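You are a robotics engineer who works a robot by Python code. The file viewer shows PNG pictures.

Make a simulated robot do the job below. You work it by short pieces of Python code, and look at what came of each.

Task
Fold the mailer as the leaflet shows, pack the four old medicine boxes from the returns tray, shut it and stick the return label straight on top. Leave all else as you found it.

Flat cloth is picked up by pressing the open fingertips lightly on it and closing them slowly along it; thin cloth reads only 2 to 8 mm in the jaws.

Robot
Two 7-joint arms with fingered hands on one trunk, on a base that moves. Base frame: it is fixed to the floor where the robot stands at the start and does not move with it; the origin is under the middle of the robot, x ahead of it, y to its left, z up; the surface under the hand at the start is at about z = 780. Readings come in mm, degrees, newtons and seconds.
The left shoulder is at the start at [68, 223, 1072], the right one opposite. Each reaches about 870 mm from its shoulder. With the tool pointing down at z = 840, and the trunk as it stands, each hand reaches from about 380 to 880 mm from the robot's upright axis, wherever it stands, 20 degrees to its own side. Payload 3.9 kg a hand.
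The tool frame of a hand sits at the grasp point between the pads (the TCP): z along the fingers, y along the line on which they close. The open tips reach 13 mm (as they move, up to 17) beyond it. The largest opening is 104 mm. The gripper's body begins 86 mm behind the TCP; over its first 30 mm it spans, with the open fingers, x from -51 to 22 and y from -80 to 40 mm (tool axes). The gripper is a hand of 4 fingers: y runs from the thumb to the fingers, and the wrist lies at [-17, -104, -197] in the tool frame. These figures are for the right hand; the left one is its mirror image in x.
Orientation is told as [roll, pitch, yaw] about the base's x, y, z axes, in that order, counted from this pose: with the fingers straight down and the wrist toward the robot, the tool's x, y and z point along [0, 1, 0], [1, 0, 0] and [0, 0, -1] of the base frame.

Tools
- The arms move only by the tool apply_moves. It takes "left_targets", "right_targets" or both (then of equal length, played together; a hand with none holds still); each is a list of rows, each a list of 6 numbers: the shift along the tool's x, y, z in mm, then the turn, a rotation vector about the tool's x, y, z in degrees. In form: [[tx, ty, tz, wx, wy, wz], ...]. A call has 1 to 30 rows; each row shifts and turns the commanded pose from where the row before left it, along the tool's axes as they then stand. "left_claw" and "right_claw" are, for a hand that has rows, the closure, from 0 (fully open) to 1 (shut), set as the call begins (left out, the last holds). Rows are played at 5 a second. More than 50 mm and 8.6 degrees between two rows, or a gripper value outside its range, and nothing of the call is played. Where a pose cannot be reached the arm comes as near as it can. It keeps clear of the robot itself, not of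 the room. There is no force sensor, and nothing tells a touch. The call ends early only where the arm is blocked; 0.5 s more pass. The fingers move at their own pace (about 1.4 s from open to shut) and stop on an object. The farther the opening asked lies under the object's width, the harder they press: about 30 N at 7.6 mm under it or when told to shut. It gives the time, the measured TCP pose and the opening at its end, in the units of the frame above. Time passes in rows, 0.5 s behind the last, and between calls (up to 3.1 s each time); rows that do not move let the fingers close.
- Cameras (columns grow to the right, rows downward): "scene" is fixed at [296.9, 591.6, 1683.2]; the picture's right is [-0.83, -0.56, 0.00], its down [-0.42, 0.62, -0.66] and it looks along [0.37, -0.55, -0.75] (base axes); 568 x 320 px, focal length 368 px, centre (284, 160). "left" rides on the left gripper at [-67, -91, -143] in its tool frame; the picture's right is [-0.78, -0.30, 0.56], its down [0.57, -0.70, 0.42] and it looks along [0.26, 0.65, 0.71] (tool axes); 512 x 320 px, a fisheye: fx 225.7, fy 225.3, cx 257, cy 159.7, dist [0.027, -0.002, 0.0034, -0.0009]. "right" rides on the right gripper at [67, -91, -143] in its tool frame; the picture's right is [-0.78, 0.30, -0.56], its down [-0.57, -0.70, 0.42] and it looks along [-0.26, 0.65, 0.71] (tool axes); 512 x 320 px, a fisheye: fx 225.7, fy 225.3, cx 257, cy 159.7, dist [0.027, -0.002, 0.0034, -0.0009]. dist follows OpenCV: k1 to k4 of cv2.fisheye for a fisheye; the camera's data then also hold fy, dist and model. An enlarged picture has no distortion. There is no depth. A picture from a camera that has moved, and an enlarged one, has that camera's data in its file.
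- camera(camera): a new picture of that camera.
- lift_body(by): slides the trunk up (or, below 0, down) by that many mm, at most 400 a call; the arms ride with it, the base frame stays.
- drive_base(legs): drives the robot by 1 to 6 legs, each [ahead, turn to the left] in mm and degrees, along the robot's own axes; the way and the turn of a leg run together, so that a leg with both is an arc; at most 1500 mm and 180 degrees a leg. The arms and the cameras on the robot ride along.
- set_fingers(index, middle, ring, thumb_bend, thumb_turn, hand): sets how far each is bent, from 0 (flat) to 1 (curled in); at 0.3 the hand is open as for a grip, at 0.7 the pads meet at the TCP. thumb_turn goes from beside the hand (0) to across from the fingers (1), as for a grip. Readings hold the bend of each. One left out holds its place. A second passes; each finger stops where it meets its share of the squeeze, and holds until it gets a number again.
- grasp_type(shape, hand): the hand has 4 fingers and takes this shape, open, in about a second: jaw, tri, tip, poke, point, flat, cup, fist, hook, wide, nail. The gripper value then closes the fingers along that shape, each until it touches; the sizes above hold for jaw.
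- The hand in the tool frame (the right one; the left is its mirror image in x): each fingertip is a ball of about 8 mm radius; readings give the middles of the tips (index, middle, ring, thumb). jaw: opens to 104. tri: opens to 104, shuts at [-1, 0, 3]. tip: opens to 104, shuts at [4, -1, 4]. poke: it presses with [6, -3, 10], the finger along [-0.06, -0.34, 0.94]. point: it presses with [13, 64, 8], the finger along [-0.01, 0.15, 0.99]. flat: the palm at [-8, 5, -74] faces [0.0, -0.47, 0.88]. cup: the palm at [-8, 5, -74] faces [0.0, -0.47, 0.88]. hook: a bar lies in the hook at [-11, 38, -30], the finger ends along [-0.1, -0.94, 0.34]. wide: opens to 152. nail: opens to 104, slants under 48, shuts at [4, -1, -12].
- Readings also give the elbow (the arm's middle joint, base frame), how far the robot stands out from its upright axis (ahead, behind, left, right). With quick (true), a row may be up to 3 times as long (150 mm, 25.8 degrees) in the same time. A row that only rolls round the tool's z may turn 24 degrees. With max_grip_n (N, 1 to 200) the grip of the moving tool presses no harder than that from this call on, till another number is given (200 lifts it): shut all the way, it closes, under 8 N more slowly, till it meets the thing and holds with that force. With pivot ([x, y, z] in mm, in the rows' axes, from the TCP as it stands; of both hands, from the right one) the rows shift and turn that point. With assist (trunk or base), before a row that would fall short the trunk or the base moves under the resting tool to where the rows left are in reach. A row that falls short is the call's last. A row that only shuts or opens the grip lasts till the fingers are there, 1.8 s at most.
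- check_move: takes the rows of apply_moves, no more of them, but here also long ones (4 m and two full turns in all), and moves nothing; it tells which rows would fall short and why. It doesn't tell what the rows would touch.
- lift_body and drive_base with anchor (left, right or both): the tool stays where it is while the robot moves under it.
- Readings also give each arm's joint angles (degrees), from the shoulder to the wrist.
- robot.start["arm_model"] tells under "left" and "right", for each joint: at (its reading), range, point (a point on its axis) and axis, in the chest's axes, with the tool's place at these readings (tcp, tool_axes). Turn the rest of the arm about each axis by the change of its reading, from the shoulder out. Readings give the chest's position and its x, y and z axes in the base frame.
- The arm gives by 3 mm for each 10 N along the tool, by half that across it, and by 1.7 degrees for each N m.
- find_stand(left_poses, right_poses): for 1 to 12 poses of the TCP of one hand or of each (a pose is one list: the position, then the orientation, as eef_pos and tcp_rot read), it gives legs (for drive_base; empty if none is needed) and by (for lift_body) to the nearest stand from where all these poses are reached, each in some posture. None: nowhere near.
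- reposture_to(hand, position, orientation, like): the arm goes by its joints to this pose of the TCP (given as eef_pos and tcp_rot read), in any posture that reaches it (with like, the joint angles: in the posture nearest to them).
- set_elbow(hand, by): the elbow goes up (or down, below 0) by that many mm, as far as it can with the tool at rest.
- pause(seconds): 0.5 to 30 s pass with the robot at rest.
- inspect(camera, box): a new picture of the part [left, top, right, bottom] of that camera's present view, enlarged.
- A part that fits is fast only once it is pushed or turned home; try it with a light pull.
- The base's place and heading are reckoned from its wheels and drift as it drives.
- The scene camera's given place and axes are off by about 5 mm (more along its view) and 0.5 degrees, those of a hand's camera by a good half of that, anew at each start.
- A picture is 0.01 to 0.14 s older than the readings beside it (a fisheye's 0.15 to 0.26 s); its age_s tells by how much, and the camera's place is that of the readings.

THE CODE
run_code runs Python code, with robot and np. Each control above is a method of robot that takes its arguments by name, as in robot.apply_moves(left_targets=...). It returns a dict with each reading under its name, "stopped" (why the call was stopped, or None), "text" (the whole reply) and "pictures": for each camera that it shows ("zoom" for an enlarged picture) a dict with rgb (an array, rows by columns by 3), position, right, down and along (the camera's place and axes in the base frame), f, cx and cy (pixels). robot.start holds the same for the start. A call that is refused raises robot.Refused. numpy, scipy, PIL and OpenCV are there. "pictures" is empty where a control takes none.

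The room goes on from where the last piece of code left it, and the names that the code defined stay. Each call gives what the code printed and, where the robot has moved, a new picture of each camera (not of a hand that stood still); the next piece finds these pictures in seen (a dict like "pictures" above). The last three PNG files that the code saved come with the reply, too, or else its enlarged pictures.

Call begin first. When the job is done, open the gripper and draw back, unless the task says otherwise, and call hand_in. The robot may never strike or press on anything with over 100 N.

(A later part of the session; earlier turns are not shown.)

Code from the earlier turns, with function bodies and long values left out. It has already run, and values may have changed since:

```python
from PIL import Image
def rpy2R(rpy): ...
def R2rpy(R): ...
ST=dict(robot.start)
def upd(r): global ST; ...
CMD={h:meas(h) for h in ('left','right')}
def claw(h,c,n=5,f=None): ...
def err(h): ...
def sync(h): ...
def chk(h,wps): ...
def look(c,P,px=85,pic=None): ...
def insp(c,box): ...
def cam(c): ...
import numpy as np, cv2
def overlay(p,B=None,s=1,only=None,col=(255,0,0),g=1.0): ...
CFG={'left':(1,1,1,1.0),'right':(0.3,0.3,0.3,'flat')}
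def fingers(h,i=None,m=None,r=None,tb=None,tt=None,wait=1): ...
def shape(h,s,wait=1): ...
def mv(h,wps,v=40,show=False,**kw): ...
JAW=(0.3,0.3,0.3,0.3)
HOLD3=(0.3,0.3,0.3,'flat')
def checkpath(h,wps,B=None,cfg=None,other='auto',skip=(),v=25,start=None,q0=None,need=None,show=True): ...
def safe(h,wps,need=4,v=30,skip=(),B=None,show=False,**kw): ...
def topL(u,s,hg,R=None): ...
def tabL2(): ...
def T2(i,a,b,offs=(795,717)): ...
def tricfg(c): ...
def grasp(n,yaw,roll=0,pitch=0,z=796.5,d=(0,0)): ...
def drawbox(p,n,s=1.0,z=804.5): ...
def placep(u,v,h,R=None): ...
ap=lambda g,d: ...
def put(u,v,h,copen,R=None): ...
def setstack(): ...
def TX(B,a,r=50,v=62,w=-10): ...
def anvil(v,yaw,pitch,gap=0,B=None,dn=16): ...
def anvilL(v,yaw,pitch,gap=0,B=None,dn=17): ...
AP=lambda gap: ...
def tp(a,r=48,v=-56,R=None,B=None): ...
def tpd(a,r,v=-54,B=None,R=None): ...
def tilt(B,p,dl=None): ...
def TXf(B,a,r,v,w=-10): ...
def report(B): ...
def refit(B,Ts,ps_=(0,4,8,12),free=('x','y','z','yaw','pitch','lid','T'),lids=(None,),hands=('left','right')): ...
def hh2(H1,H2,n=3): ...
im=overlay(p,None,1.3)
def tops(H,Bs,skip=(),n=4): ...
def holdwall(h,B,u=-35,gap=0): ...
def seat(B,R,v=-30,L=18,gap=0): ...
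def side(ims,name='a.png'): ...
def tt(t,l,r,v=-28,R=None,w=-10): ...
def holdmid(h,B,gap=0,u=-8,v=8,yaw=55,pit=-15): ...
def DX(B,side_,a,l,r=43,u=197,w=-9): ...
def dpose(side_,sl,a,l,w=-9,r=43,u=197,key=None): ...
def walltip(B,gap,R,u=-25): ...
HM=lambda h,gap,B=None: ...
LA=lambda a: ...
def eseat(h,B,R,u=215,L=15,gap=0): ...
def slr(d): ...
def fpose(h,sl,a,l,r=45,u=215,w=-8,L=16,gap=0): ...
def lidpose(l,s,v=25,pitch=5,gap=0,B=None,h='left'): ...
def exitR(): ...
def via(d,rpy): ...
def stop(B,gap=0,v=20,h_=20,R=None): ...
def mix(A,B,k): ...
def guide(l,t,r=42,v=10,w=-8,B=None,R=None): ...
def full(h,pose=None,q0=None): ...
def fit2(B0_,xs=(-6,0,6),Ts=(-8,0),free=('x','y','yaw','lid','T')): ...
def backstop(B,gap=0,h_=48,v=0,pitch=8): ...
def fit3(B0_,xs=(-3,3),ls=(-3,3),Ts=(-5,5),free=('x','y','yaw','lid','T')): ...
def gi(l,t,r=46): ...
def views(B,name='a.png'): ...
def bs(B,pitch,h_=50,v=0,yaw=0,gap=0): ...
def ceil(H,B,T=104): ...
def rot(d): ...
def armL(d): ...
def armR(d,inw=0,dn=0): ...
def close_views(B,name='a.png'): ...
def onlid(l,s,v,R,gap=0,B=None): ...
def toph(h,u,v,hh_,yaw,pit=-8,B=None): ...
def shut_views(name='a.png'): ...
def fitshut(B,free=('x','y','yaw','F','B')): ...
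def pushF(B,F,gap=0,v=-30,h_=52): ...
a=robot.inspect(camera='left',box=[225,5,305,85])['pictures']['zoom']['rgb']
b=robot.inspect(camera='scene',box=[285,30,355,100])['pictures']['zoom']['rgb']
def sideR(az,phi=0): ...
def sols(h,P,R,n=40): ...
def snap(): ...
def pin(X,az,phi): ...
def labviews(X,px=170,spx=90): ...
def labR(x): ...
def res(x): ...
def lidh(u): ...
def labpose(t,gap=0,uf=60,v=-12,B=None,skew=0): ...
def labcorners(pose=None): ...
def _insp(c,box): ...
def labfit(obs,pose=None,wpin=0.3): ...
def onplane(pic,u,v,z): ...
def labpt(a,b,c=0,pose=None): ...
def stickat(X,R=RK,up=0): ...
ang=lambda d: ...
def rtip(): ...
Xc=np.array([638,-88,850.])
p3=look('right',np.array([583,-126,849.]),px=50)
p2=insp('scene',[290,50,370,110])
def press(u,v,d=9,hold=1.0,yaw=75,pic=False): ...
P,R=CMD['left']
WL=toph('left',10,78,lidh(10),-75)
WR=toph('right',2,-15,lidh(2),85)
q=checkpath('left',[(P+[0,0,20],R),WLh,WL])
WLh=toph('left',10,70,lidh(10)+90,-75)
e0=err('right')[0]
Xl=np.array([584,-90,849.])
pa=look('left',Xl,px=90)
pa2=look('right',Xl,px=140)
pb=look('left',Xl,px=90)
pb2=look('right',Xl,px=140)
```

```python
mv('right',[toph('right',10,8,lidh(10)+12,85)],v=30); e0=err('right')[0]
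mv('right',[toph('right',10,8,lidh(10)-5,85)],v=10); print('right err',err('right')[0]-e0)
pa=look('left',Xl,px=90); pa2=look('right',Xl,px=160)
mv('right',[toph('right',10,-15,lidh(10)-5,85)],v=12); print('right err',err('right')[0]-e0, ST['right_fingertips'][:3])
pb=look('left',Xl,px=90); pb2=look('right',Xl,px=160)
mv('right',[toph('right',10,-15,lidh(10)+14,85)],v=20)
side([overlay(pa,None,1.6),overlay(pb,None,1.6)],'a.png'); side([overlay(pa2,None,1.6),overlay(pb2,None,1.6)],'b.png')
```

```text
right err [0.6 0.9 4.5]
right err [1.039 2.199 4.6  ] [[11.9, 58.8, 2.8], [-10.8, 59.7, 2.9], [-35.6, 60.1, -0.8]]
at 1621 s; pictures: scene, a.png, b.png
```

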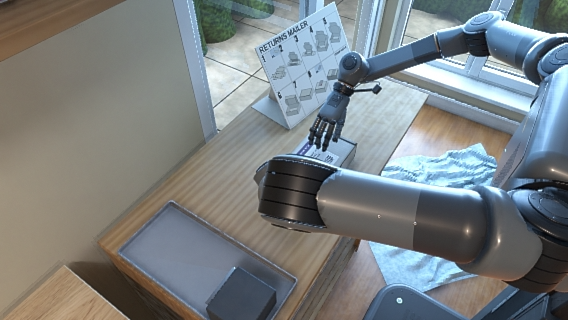

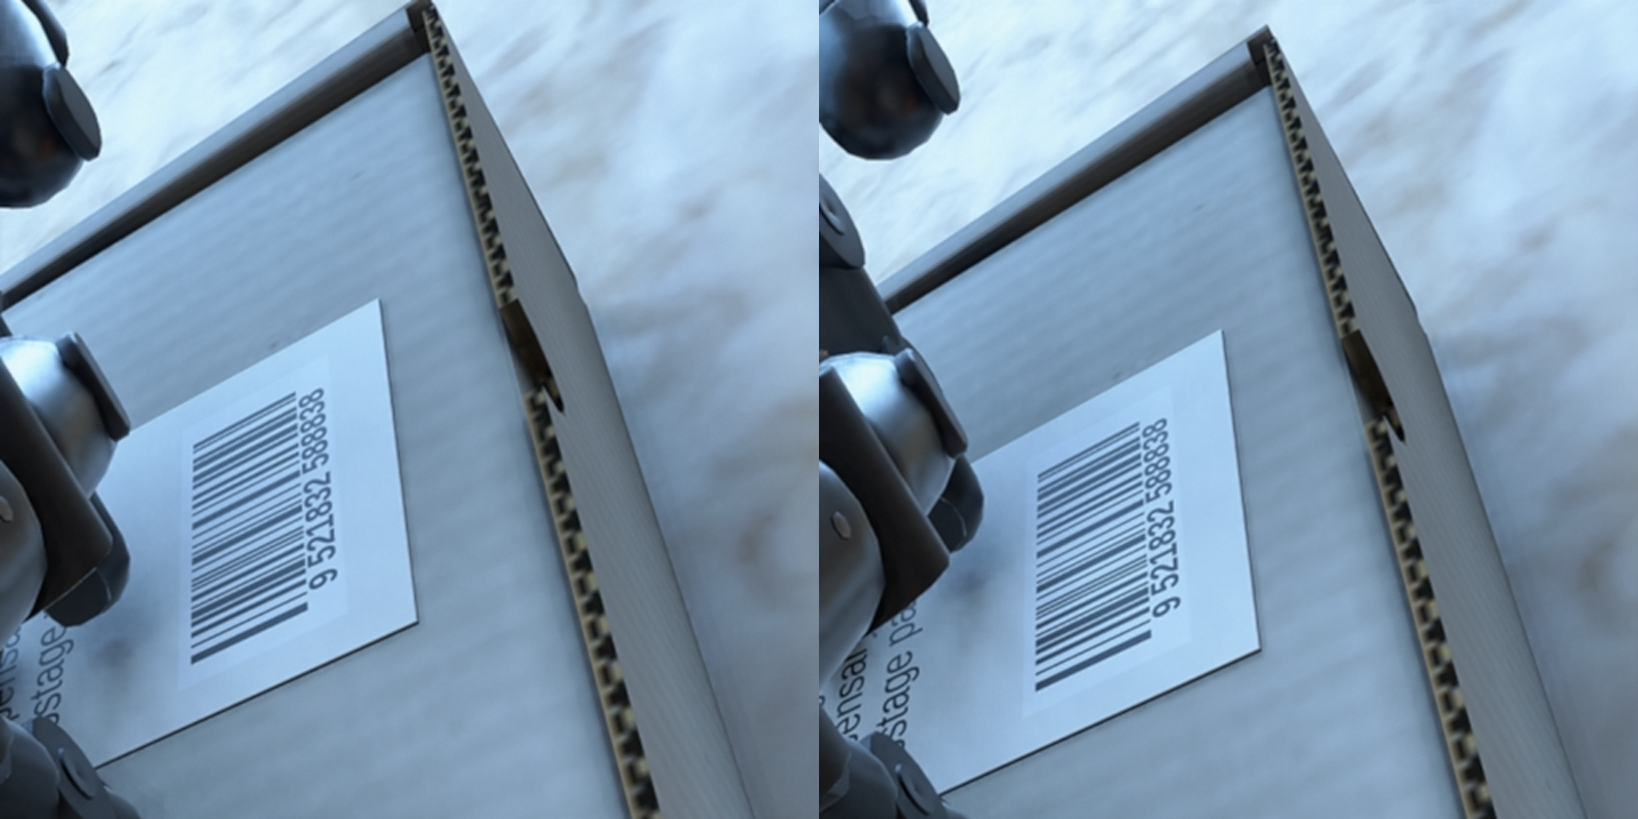

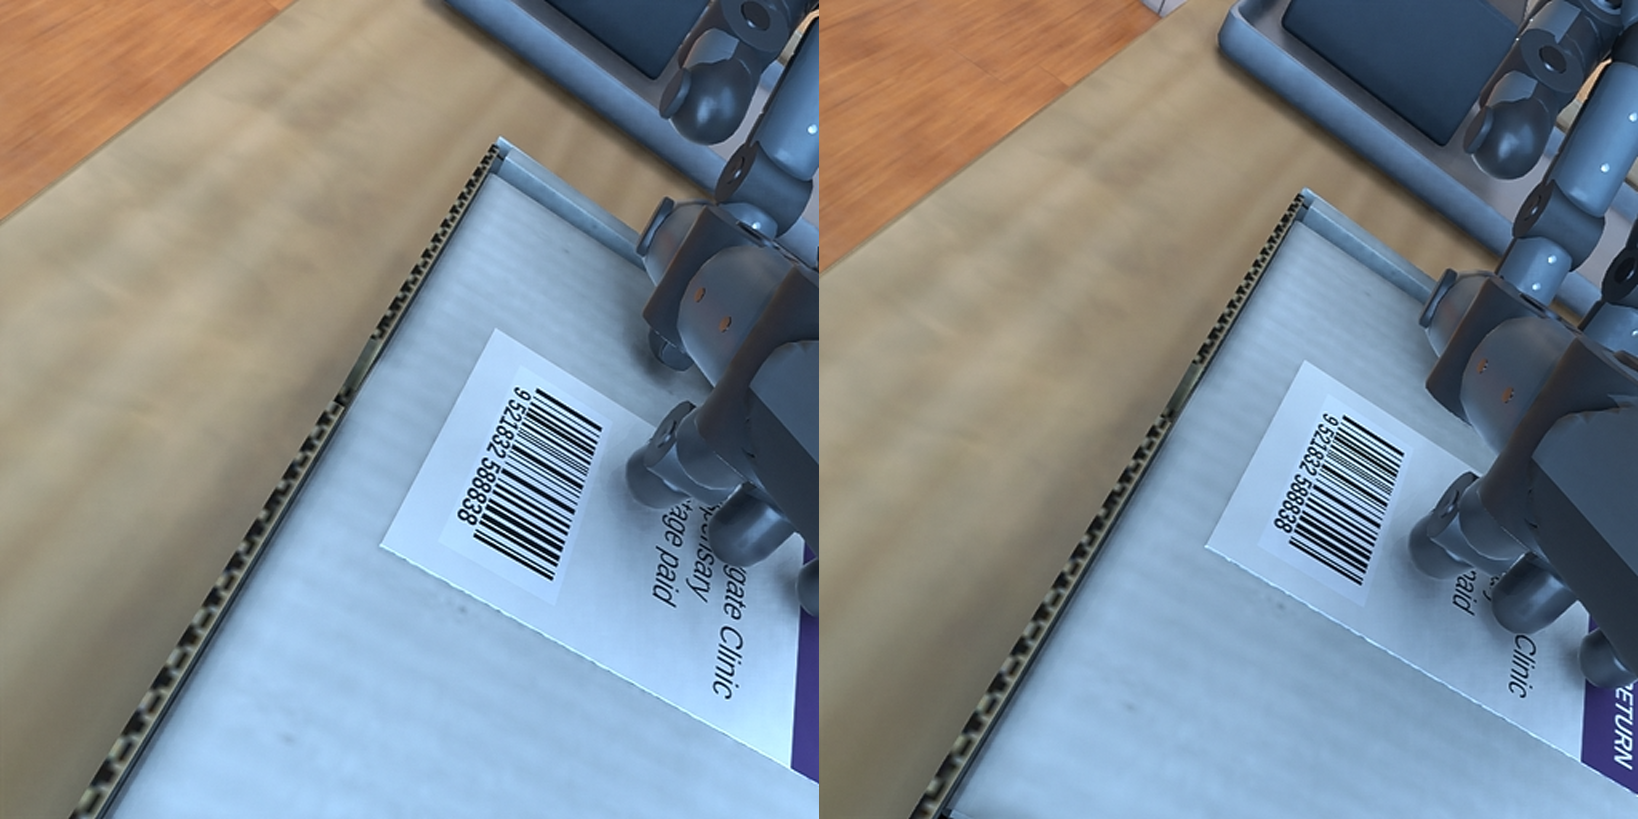

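```python
mv('left',[toph('left',10,70,lidh(10)+20,-75)],v=20)
r=safe('left',[toph('left',-30,150,lidh(10)+90,-60)],v=60)
r=safe('right',[toph('right',-10,-90,lidh(10)+80,70)],v=60)
upd(robot.pause(seconds=5))
pl=look('left',Xc-[0,0,25],px=190); pr=look('right',Xc-[0,0,25],px=190)
side([overlay(pl,None,1.8),overlay(pr,None,1.8)],'a.png')
```

```text
left path: ik 0.0 margin 19 j2 76 hh 74 | middle/lid 30@0 ring/lid 32@0 index/lid 33@0 ring/RL 36@0 ring/DL 36@0 of 7
Traceback (most recent call last):
  File "code91", line 15, in safe
    checkpath(h,wps,B=B,skip=skip,need=need,v=15); return mv(h,wps,v=v,show=show,**kw)
                                                          ~~^^^^^^^^^^^^^^^^^^^^^^^^^^
  File "code34", line 3, in mv
    def mv(h,wps,v=40,show=False,**kw): return play(**{K(h):wps},v=v,show=show,**kw)
                                               ~~~~^^^^^^^^^^^^^^^^^^^^^^^^^^^^^^^^^
  File "code74", line 13, in play
    r=_play(L=L,R=R,v=v,w=w,**kw)
  File "code8", line 34, in play
    r=upd(robot.apply_moves(**a)); LAST['r']=r
          ~~~~~~~~~~~~~~~~~^^^^^
Refused: row 1 steps farther than a row can; nothing moved
at 1623 s; pictures: scene, left
```

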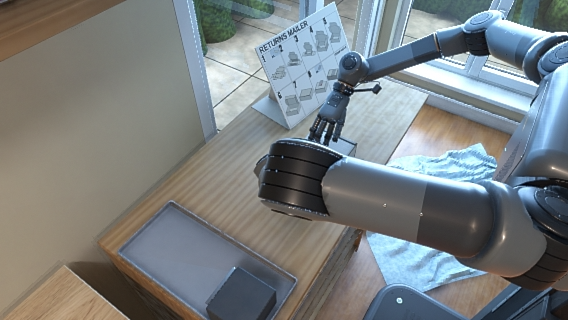

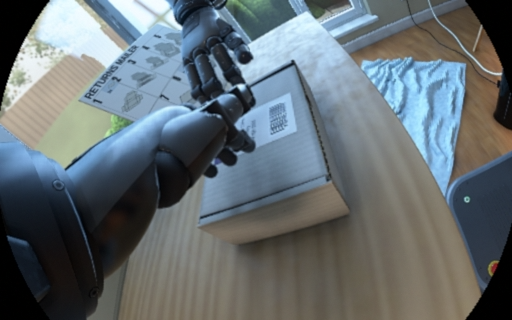

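```python
print(err('left'),err('right'))
if np.linalg.norm(err('left')[0])>8: sync('left')
r=safe('left',[toph('left',-30,150,lidh(10)+90,-60)],v=40)
r=safe('right',[toph('right',-10,-90,lidh(10)+80,70)],v=40)
upd(robot.pause(seconds=5))
pl=look('left',Xc-[0,0,25],px=190); pr=look('right',Xc-[0,0,25],px=190)
side([overlay(pl,None,1.8),overlay(pr,None,1.8)],'a.png')
```

```text
(array([-3.211,  0.174,  0.903]), array([ 0.149, -0.165, -0.272])) (array([-0.787,  0.241,  1.003]), array([0.115, 0.189, 0.128]))
left path: ik 0.0 margin 19 j2 76 hh 74 | middle/lid 30@0 ring/lid 32@0 index/lid 33@0 ring/RL 36@0 ring/DL 36@0 of 7
right path: ik 0.0 margin 53 j2 81 hh 154 | middle/lid 25@0 ring/lid 26@0 index/lid 27@0 ring/B 47@0 middle/top 51@0 of 6
at 1630 s; pictures: scene, right, left, a.png
```

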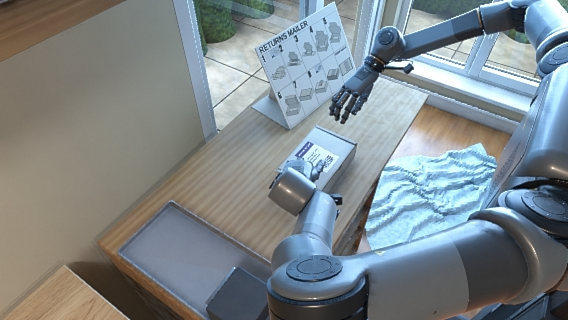

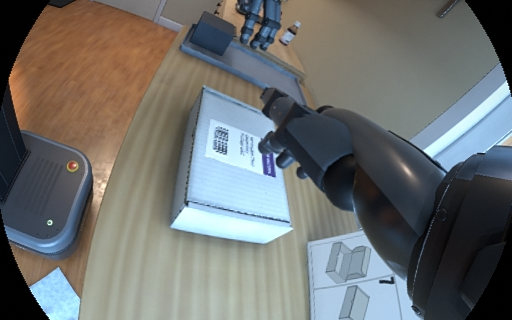

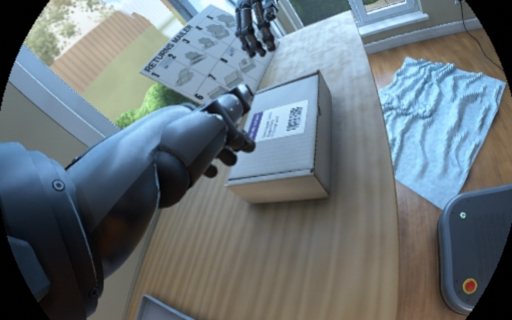

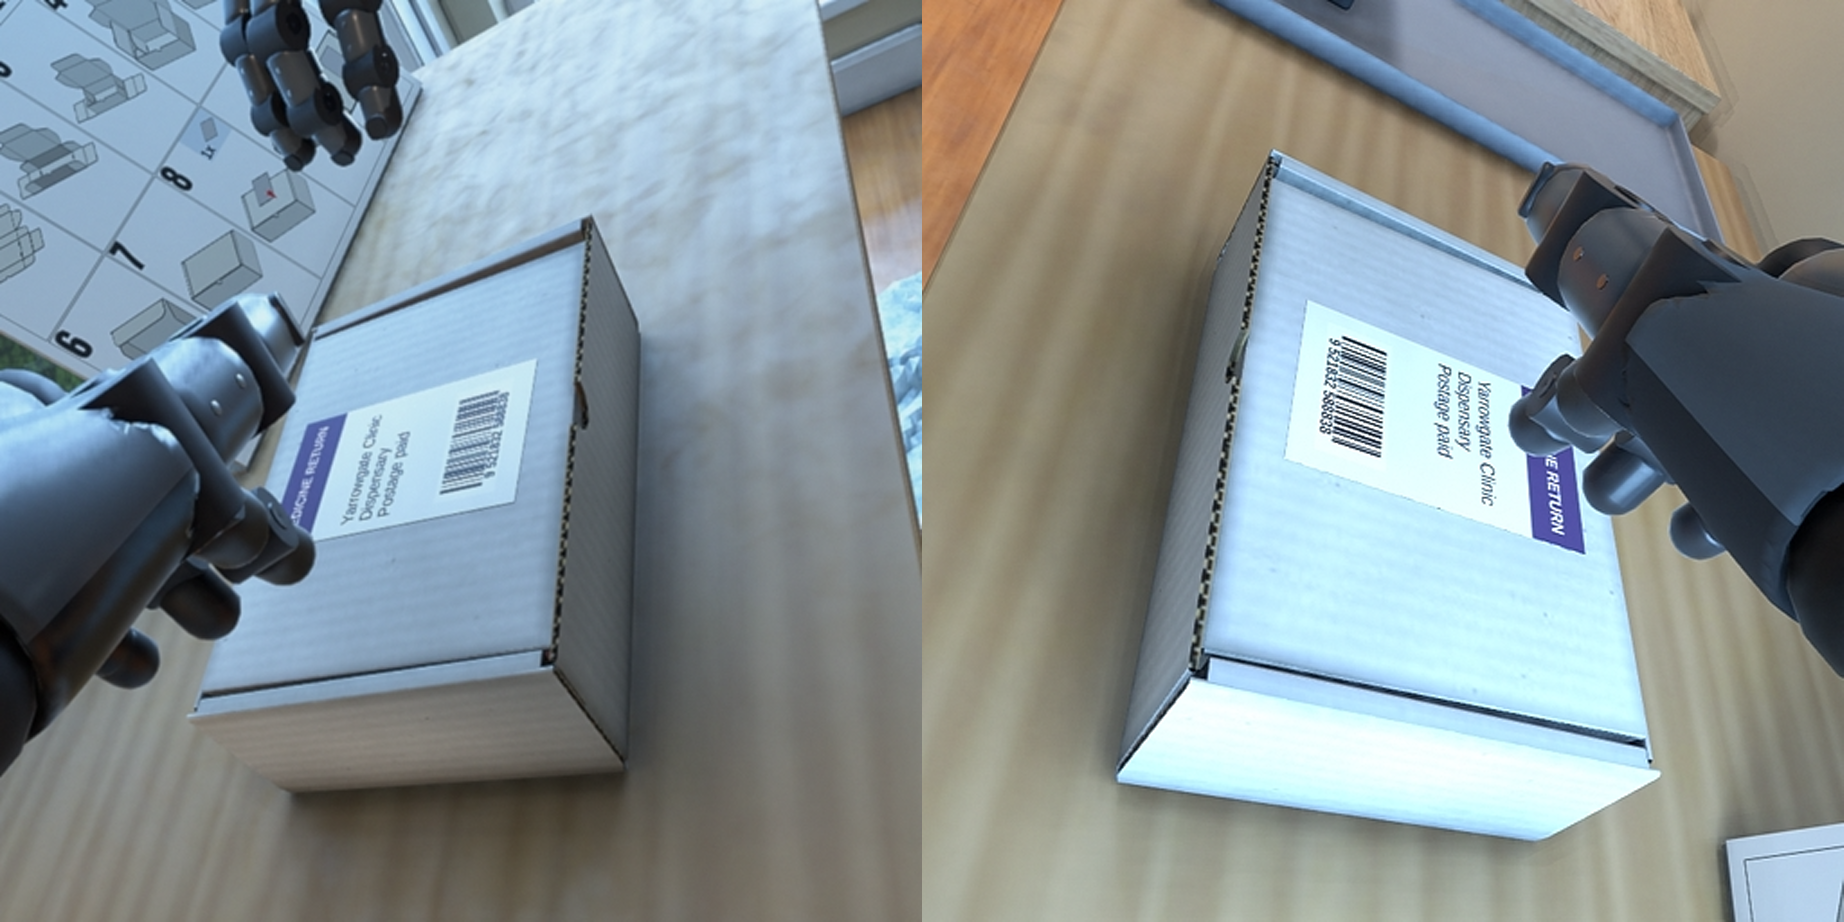

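```python
Pl,Rl_=CMD['left']; Pr,Rr=CMD['right']
wl=[(Pl+[0,0,50],Rl_),(np.array([520,170,1030.]),rpy2R([0,-8,-35]))]
wr=[(Pr+[0,0,50],Rr),(np.array([510,-260,1030.]),rpy2R([0,-8,40]))]
safe('right',wr,v=40); safe('left',wl,v=40)
shape('right','jaw'); shape('left','jaw'); CFG['left']=JAW; CFG['right']=JAW
claw('left',0,n=2); claw('right',0,n=2)
print(ST['left_gripper_width'],ST['right_gripper_width'],ST['left_eef_pos'],ST['right_eef_pos'],ST['left_elbow'],ST['right_elbow'])
from PIL import Image
a=Image.fromarray(np.asarray(robot.start['pictures']['scene']['rgb']).astype('uint8')).resize((909,512),Image.LANCZOS)
b=Image.fromarray(np.asarray(cam('scene')['rgb']).astype('uint8')).resize((909,512),Image.LANCZOS)
im=Image.new('RGB',(1818,512)); im.paste(a,(0,0)); im.paste(b,(909,0)); im.save('b.png')
p2=insp('scene',[300,45,370,100]); p3=look('scene',Xc-[0,0,25],px=130)
side([overlay(p2,None,1.6),overlay(p3,None,1.6)],'a.png')
```

```text
right path: ik 0.0 margin 7 j2 126 hh 202 | middle/RR 94@0 ring/RR 94@0 middle/IR 94@0 middle/lid 94@0 ring/IR 95@0 of 10
left path: ik 105.5 margin 3 j2 101 hh 231 |  of 9
Traceback (most recent call last):
  File "code372", line 5, in <module>
    safe('right',wr,v=40); safe('left',wl,v=40)
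                           ~~~~^^^^^^^^^^^^^^^^
  File "code91", line 15, in safe
    checkpath(h,wps,B=B,skip=skip,need=need,v=15); return mv(h,wps,v=v,show=show,**kw)
    ~~~~~~~~~^^^^^^^^^^^^^^^^^^^^^^^^^^^^^^^^^^^^
  File "code91", line 12, in checkpath
    if need is not None and ((ws and ws[0][1][0]<need) or mh<12 or me>3): raise RuntimeError('path not clear')
                                                                          ^^^^^^^^^^^^^^^^^^^^^^^^^^^^^^^^^^^^
RuntimeError: path not clear
at 1632 s; pictures: scene, right
```

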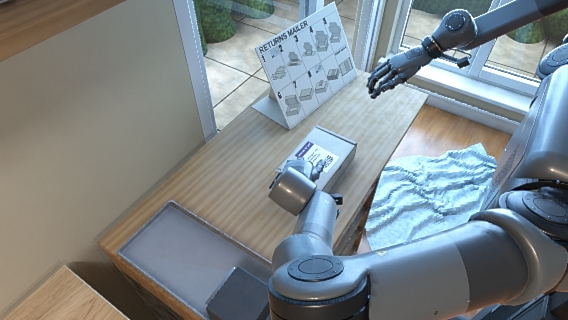

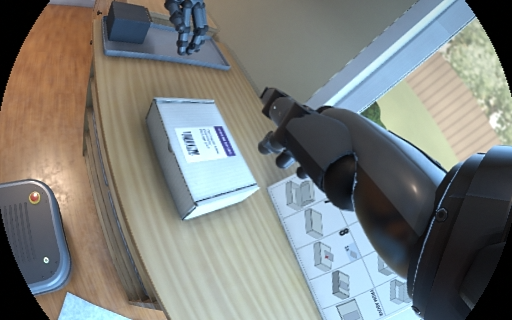

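```python
print(ST['left_joint angles'],ST['left_elbow'],ST['right_joint angles'],ST['right_elbow'])
for Pk,rp in (([620,200,1000],[0,-8,-50]),([600,220,1010],[0,-20,-50]),([620,230,1010],[0,-25,-40]),([580,200,1020],[0,-30,-60])):
    w=[(Pl+[0,10,30],Rl_),(np.array(Pk,float),rpy2R(rp))]
    q=checkpath('left',w); print(q.round(),chk('left',w)[:60])
```

```text
[86.3, 77.9, -116.7, 127.9, 50.0, -7.5, 33.7] [343.5, 462.5, 1316.7] [47.5, 122.5, -80.4, 132.4, -28.4, 15.5, 110.0] [142.4, -471.8, 1375.4]
left path: ik 0.0 margin 12 j2 86 hh 243 |  of 5
[ 39.  86. -51. 126.  82. -34.   0.] every row is in reach
left fingertips at the last pose, as n
left path: ik 0.0 margin 11 j2 96 hh 243 |  of 6
[ 22.  96. -38. 130. 100. -17. -18.] every row is in reach
left fingertips at the last pose, as n
left path: ik 0.0 margin 11 j2 94 hh 243 |  of 7
[ 13.  93. -39. 128.  41.  -6.  35.] every row is in reach
left fingertips at the last pose, as n
left path: ik 0.0 margin 11 j2 91 hh 243 |  of 5
[ -4.  70.  -4. 127. 109. -38. -43.] every row is in reach
left fingertips at the last pose, as n
at 1632 s; pictures: scene
```

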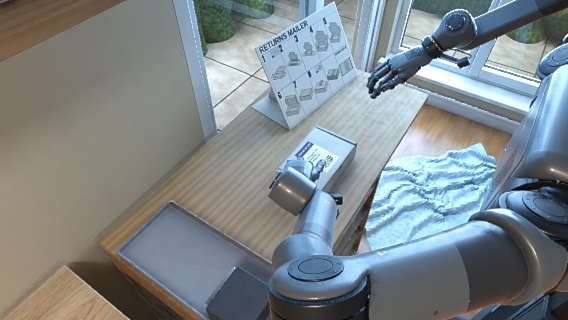

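```python
safe('left',[(Pl+[0,10,30],Rl_),(np.array([630,190,1000.]),rpy2R([0,-12,-50]))],v=35)
shape('right','jaw'); shape('left','jaw'); CFG['left']=JAW; CFG['right']=JAW
claw('left',0,n=2); claw('right',0,n=2)
print(ST['left_gripper_width'],ST['right_gripper_width'],ST['left_eef_pos'],ST['right_eef_pos'],ST['left_elbow'],ST['right_elbow'])
from PIL import Image
a=Image.fromarray(np.asarray(robot.start['pictures']['scene']['rgb']).astype('uint8')).resize((909,512),Image.LANCZOS)
b=Image.fromarray(np.asarray(cam('scene')['rgb']).astype('uint8')).resize((909,512),Image.LANCZOS)
im=Image.new('RGB',(1818,512)); im.paste(a,(0,0)); im.paste(b,(909,0)); im.save('b.png')
p2=insp('scene',[300,45,370,100]); p3=look('scene',Xc-[0,0,25],px=130)
side([overlay(p2,None,1.6),overlay(p3,None,1.6)],'a.png')
```

```text
left path: ik 0.0 margin 12 j2 82 hh 243 |  of 9
97.1 94.8 [627.2, 190.3, 1002.0] [511.7, -260.1, 1029.5] [306.7, 469.1, 1372.3] [144.7, -473.0, 1377.4]
at 1643 s; pictures: scene, right, left, b.png, a.png
```

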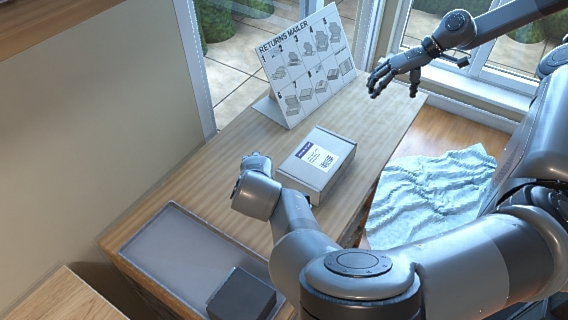

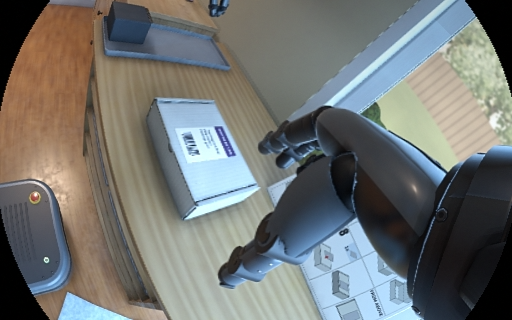

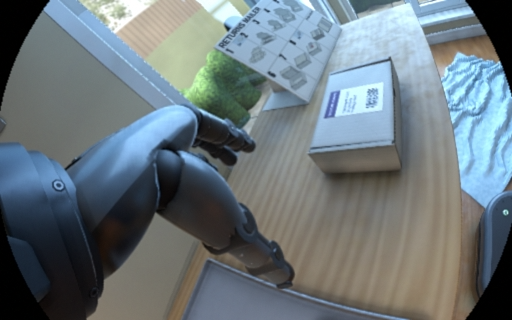

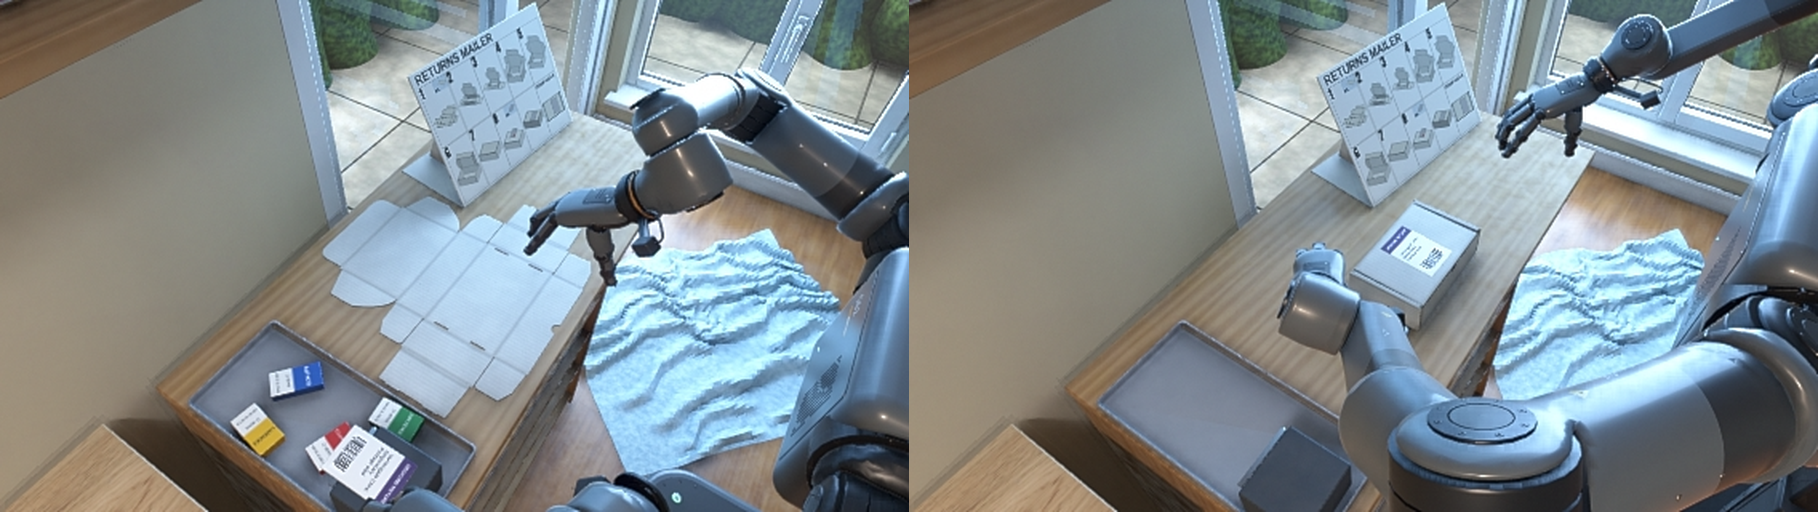

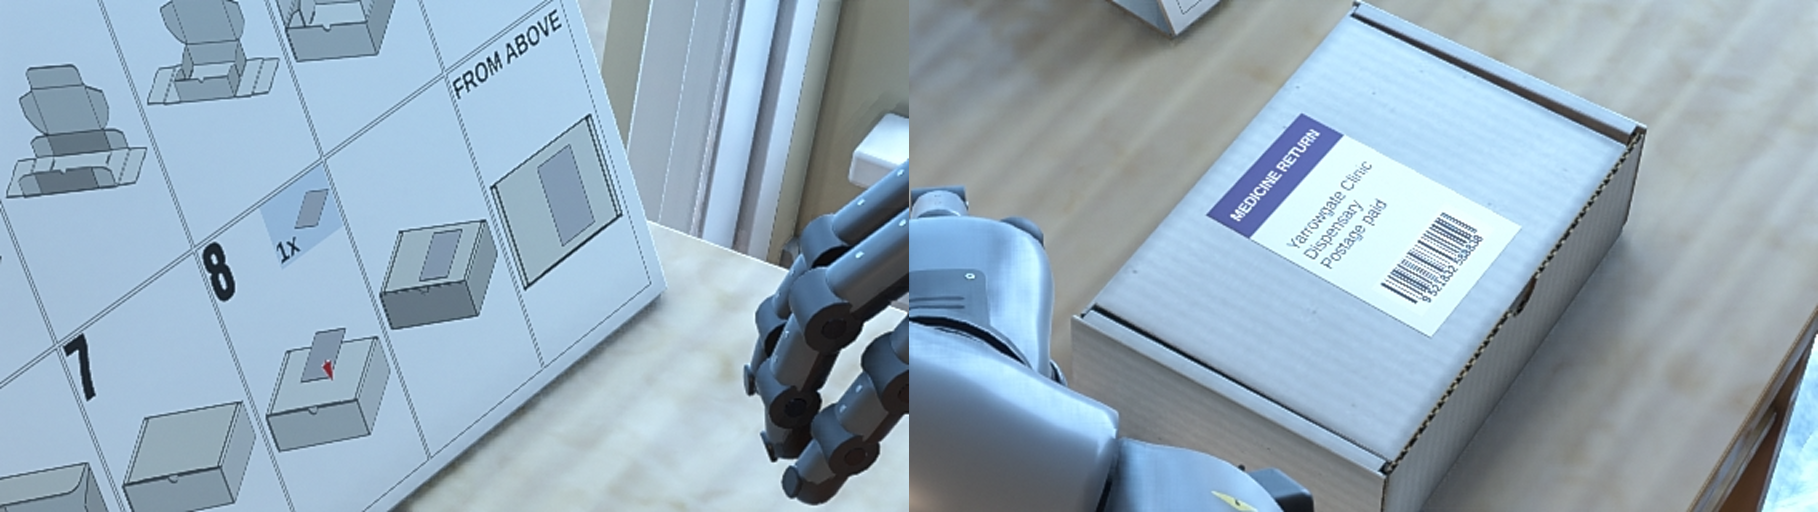

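```python
pa=look('left',Xc-[0,0,25],px=130); pa2=look('right',Xc-[0,0,25],px=140)
upd(robot.pause(seconds=25))
pb=look('left',Xc-[0,0,25],px=130); pb2=look('right',Xc-[0,0,25],px=140)
side([overlay(pa,None,1.5),overlay(pb,None,1.5)],'a.png'); side([overlay(pa2,None,1.5),overlay(pb2,None,1.5)],'b.png')
```

```text
at 1672 s; pictures: scene, a.png, b.png
```

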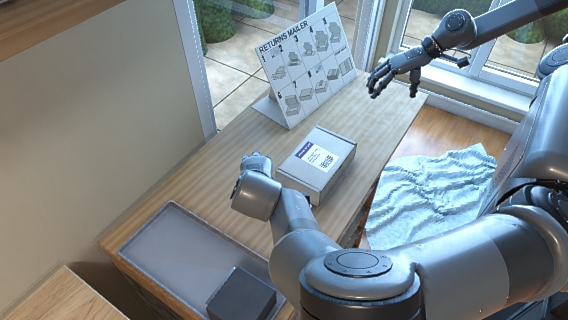

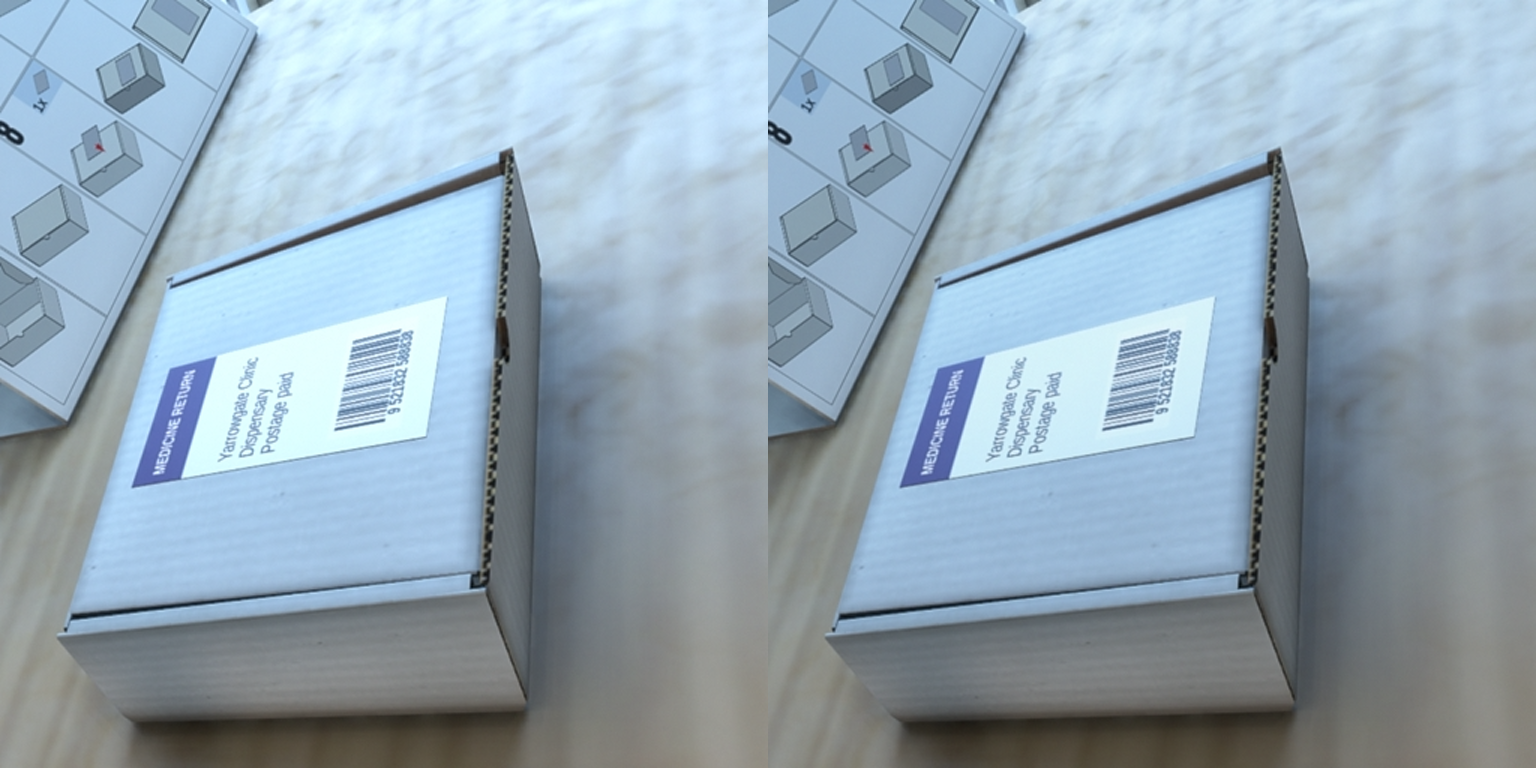

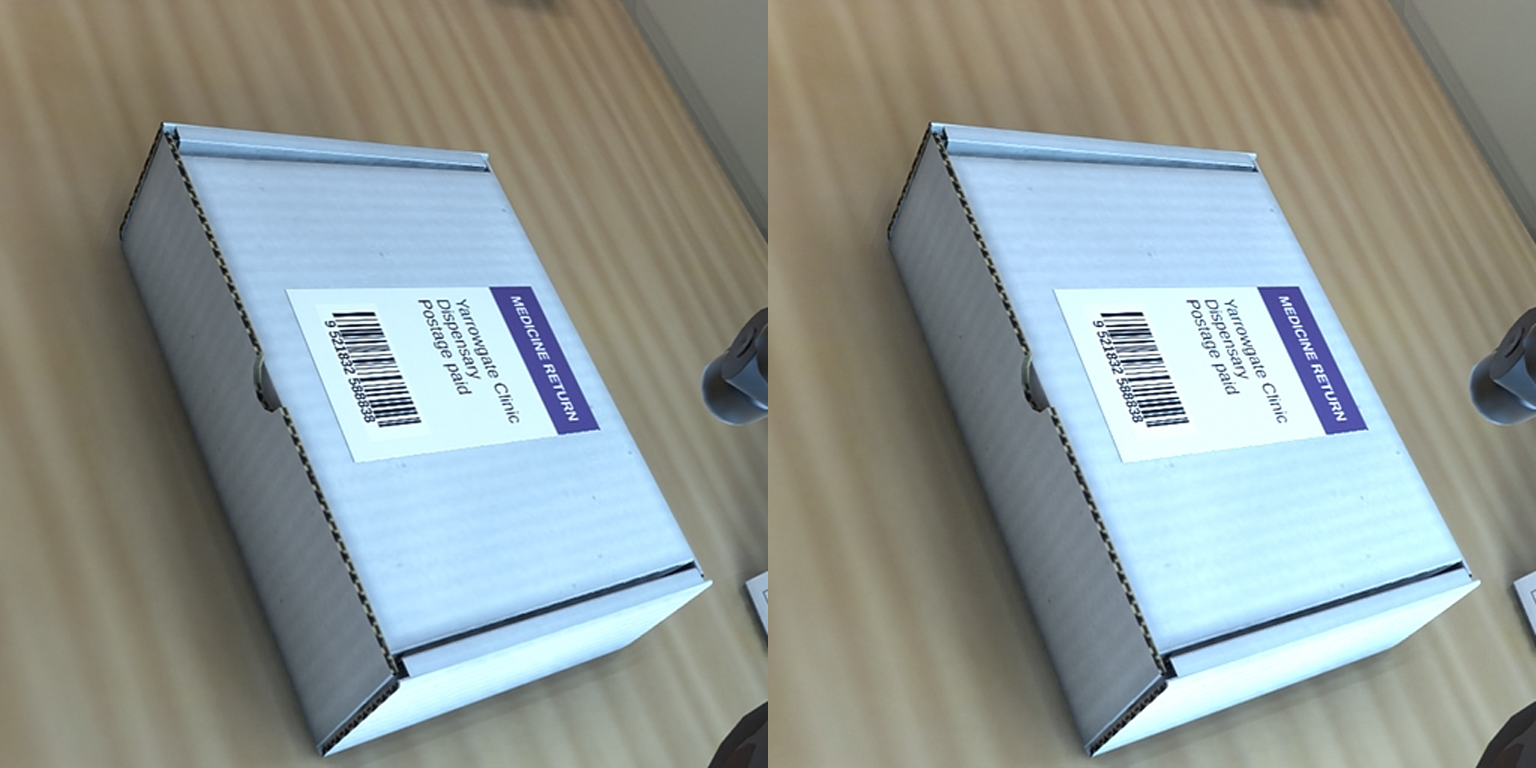

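Request:
hand_in()

```text
Handed in.
```

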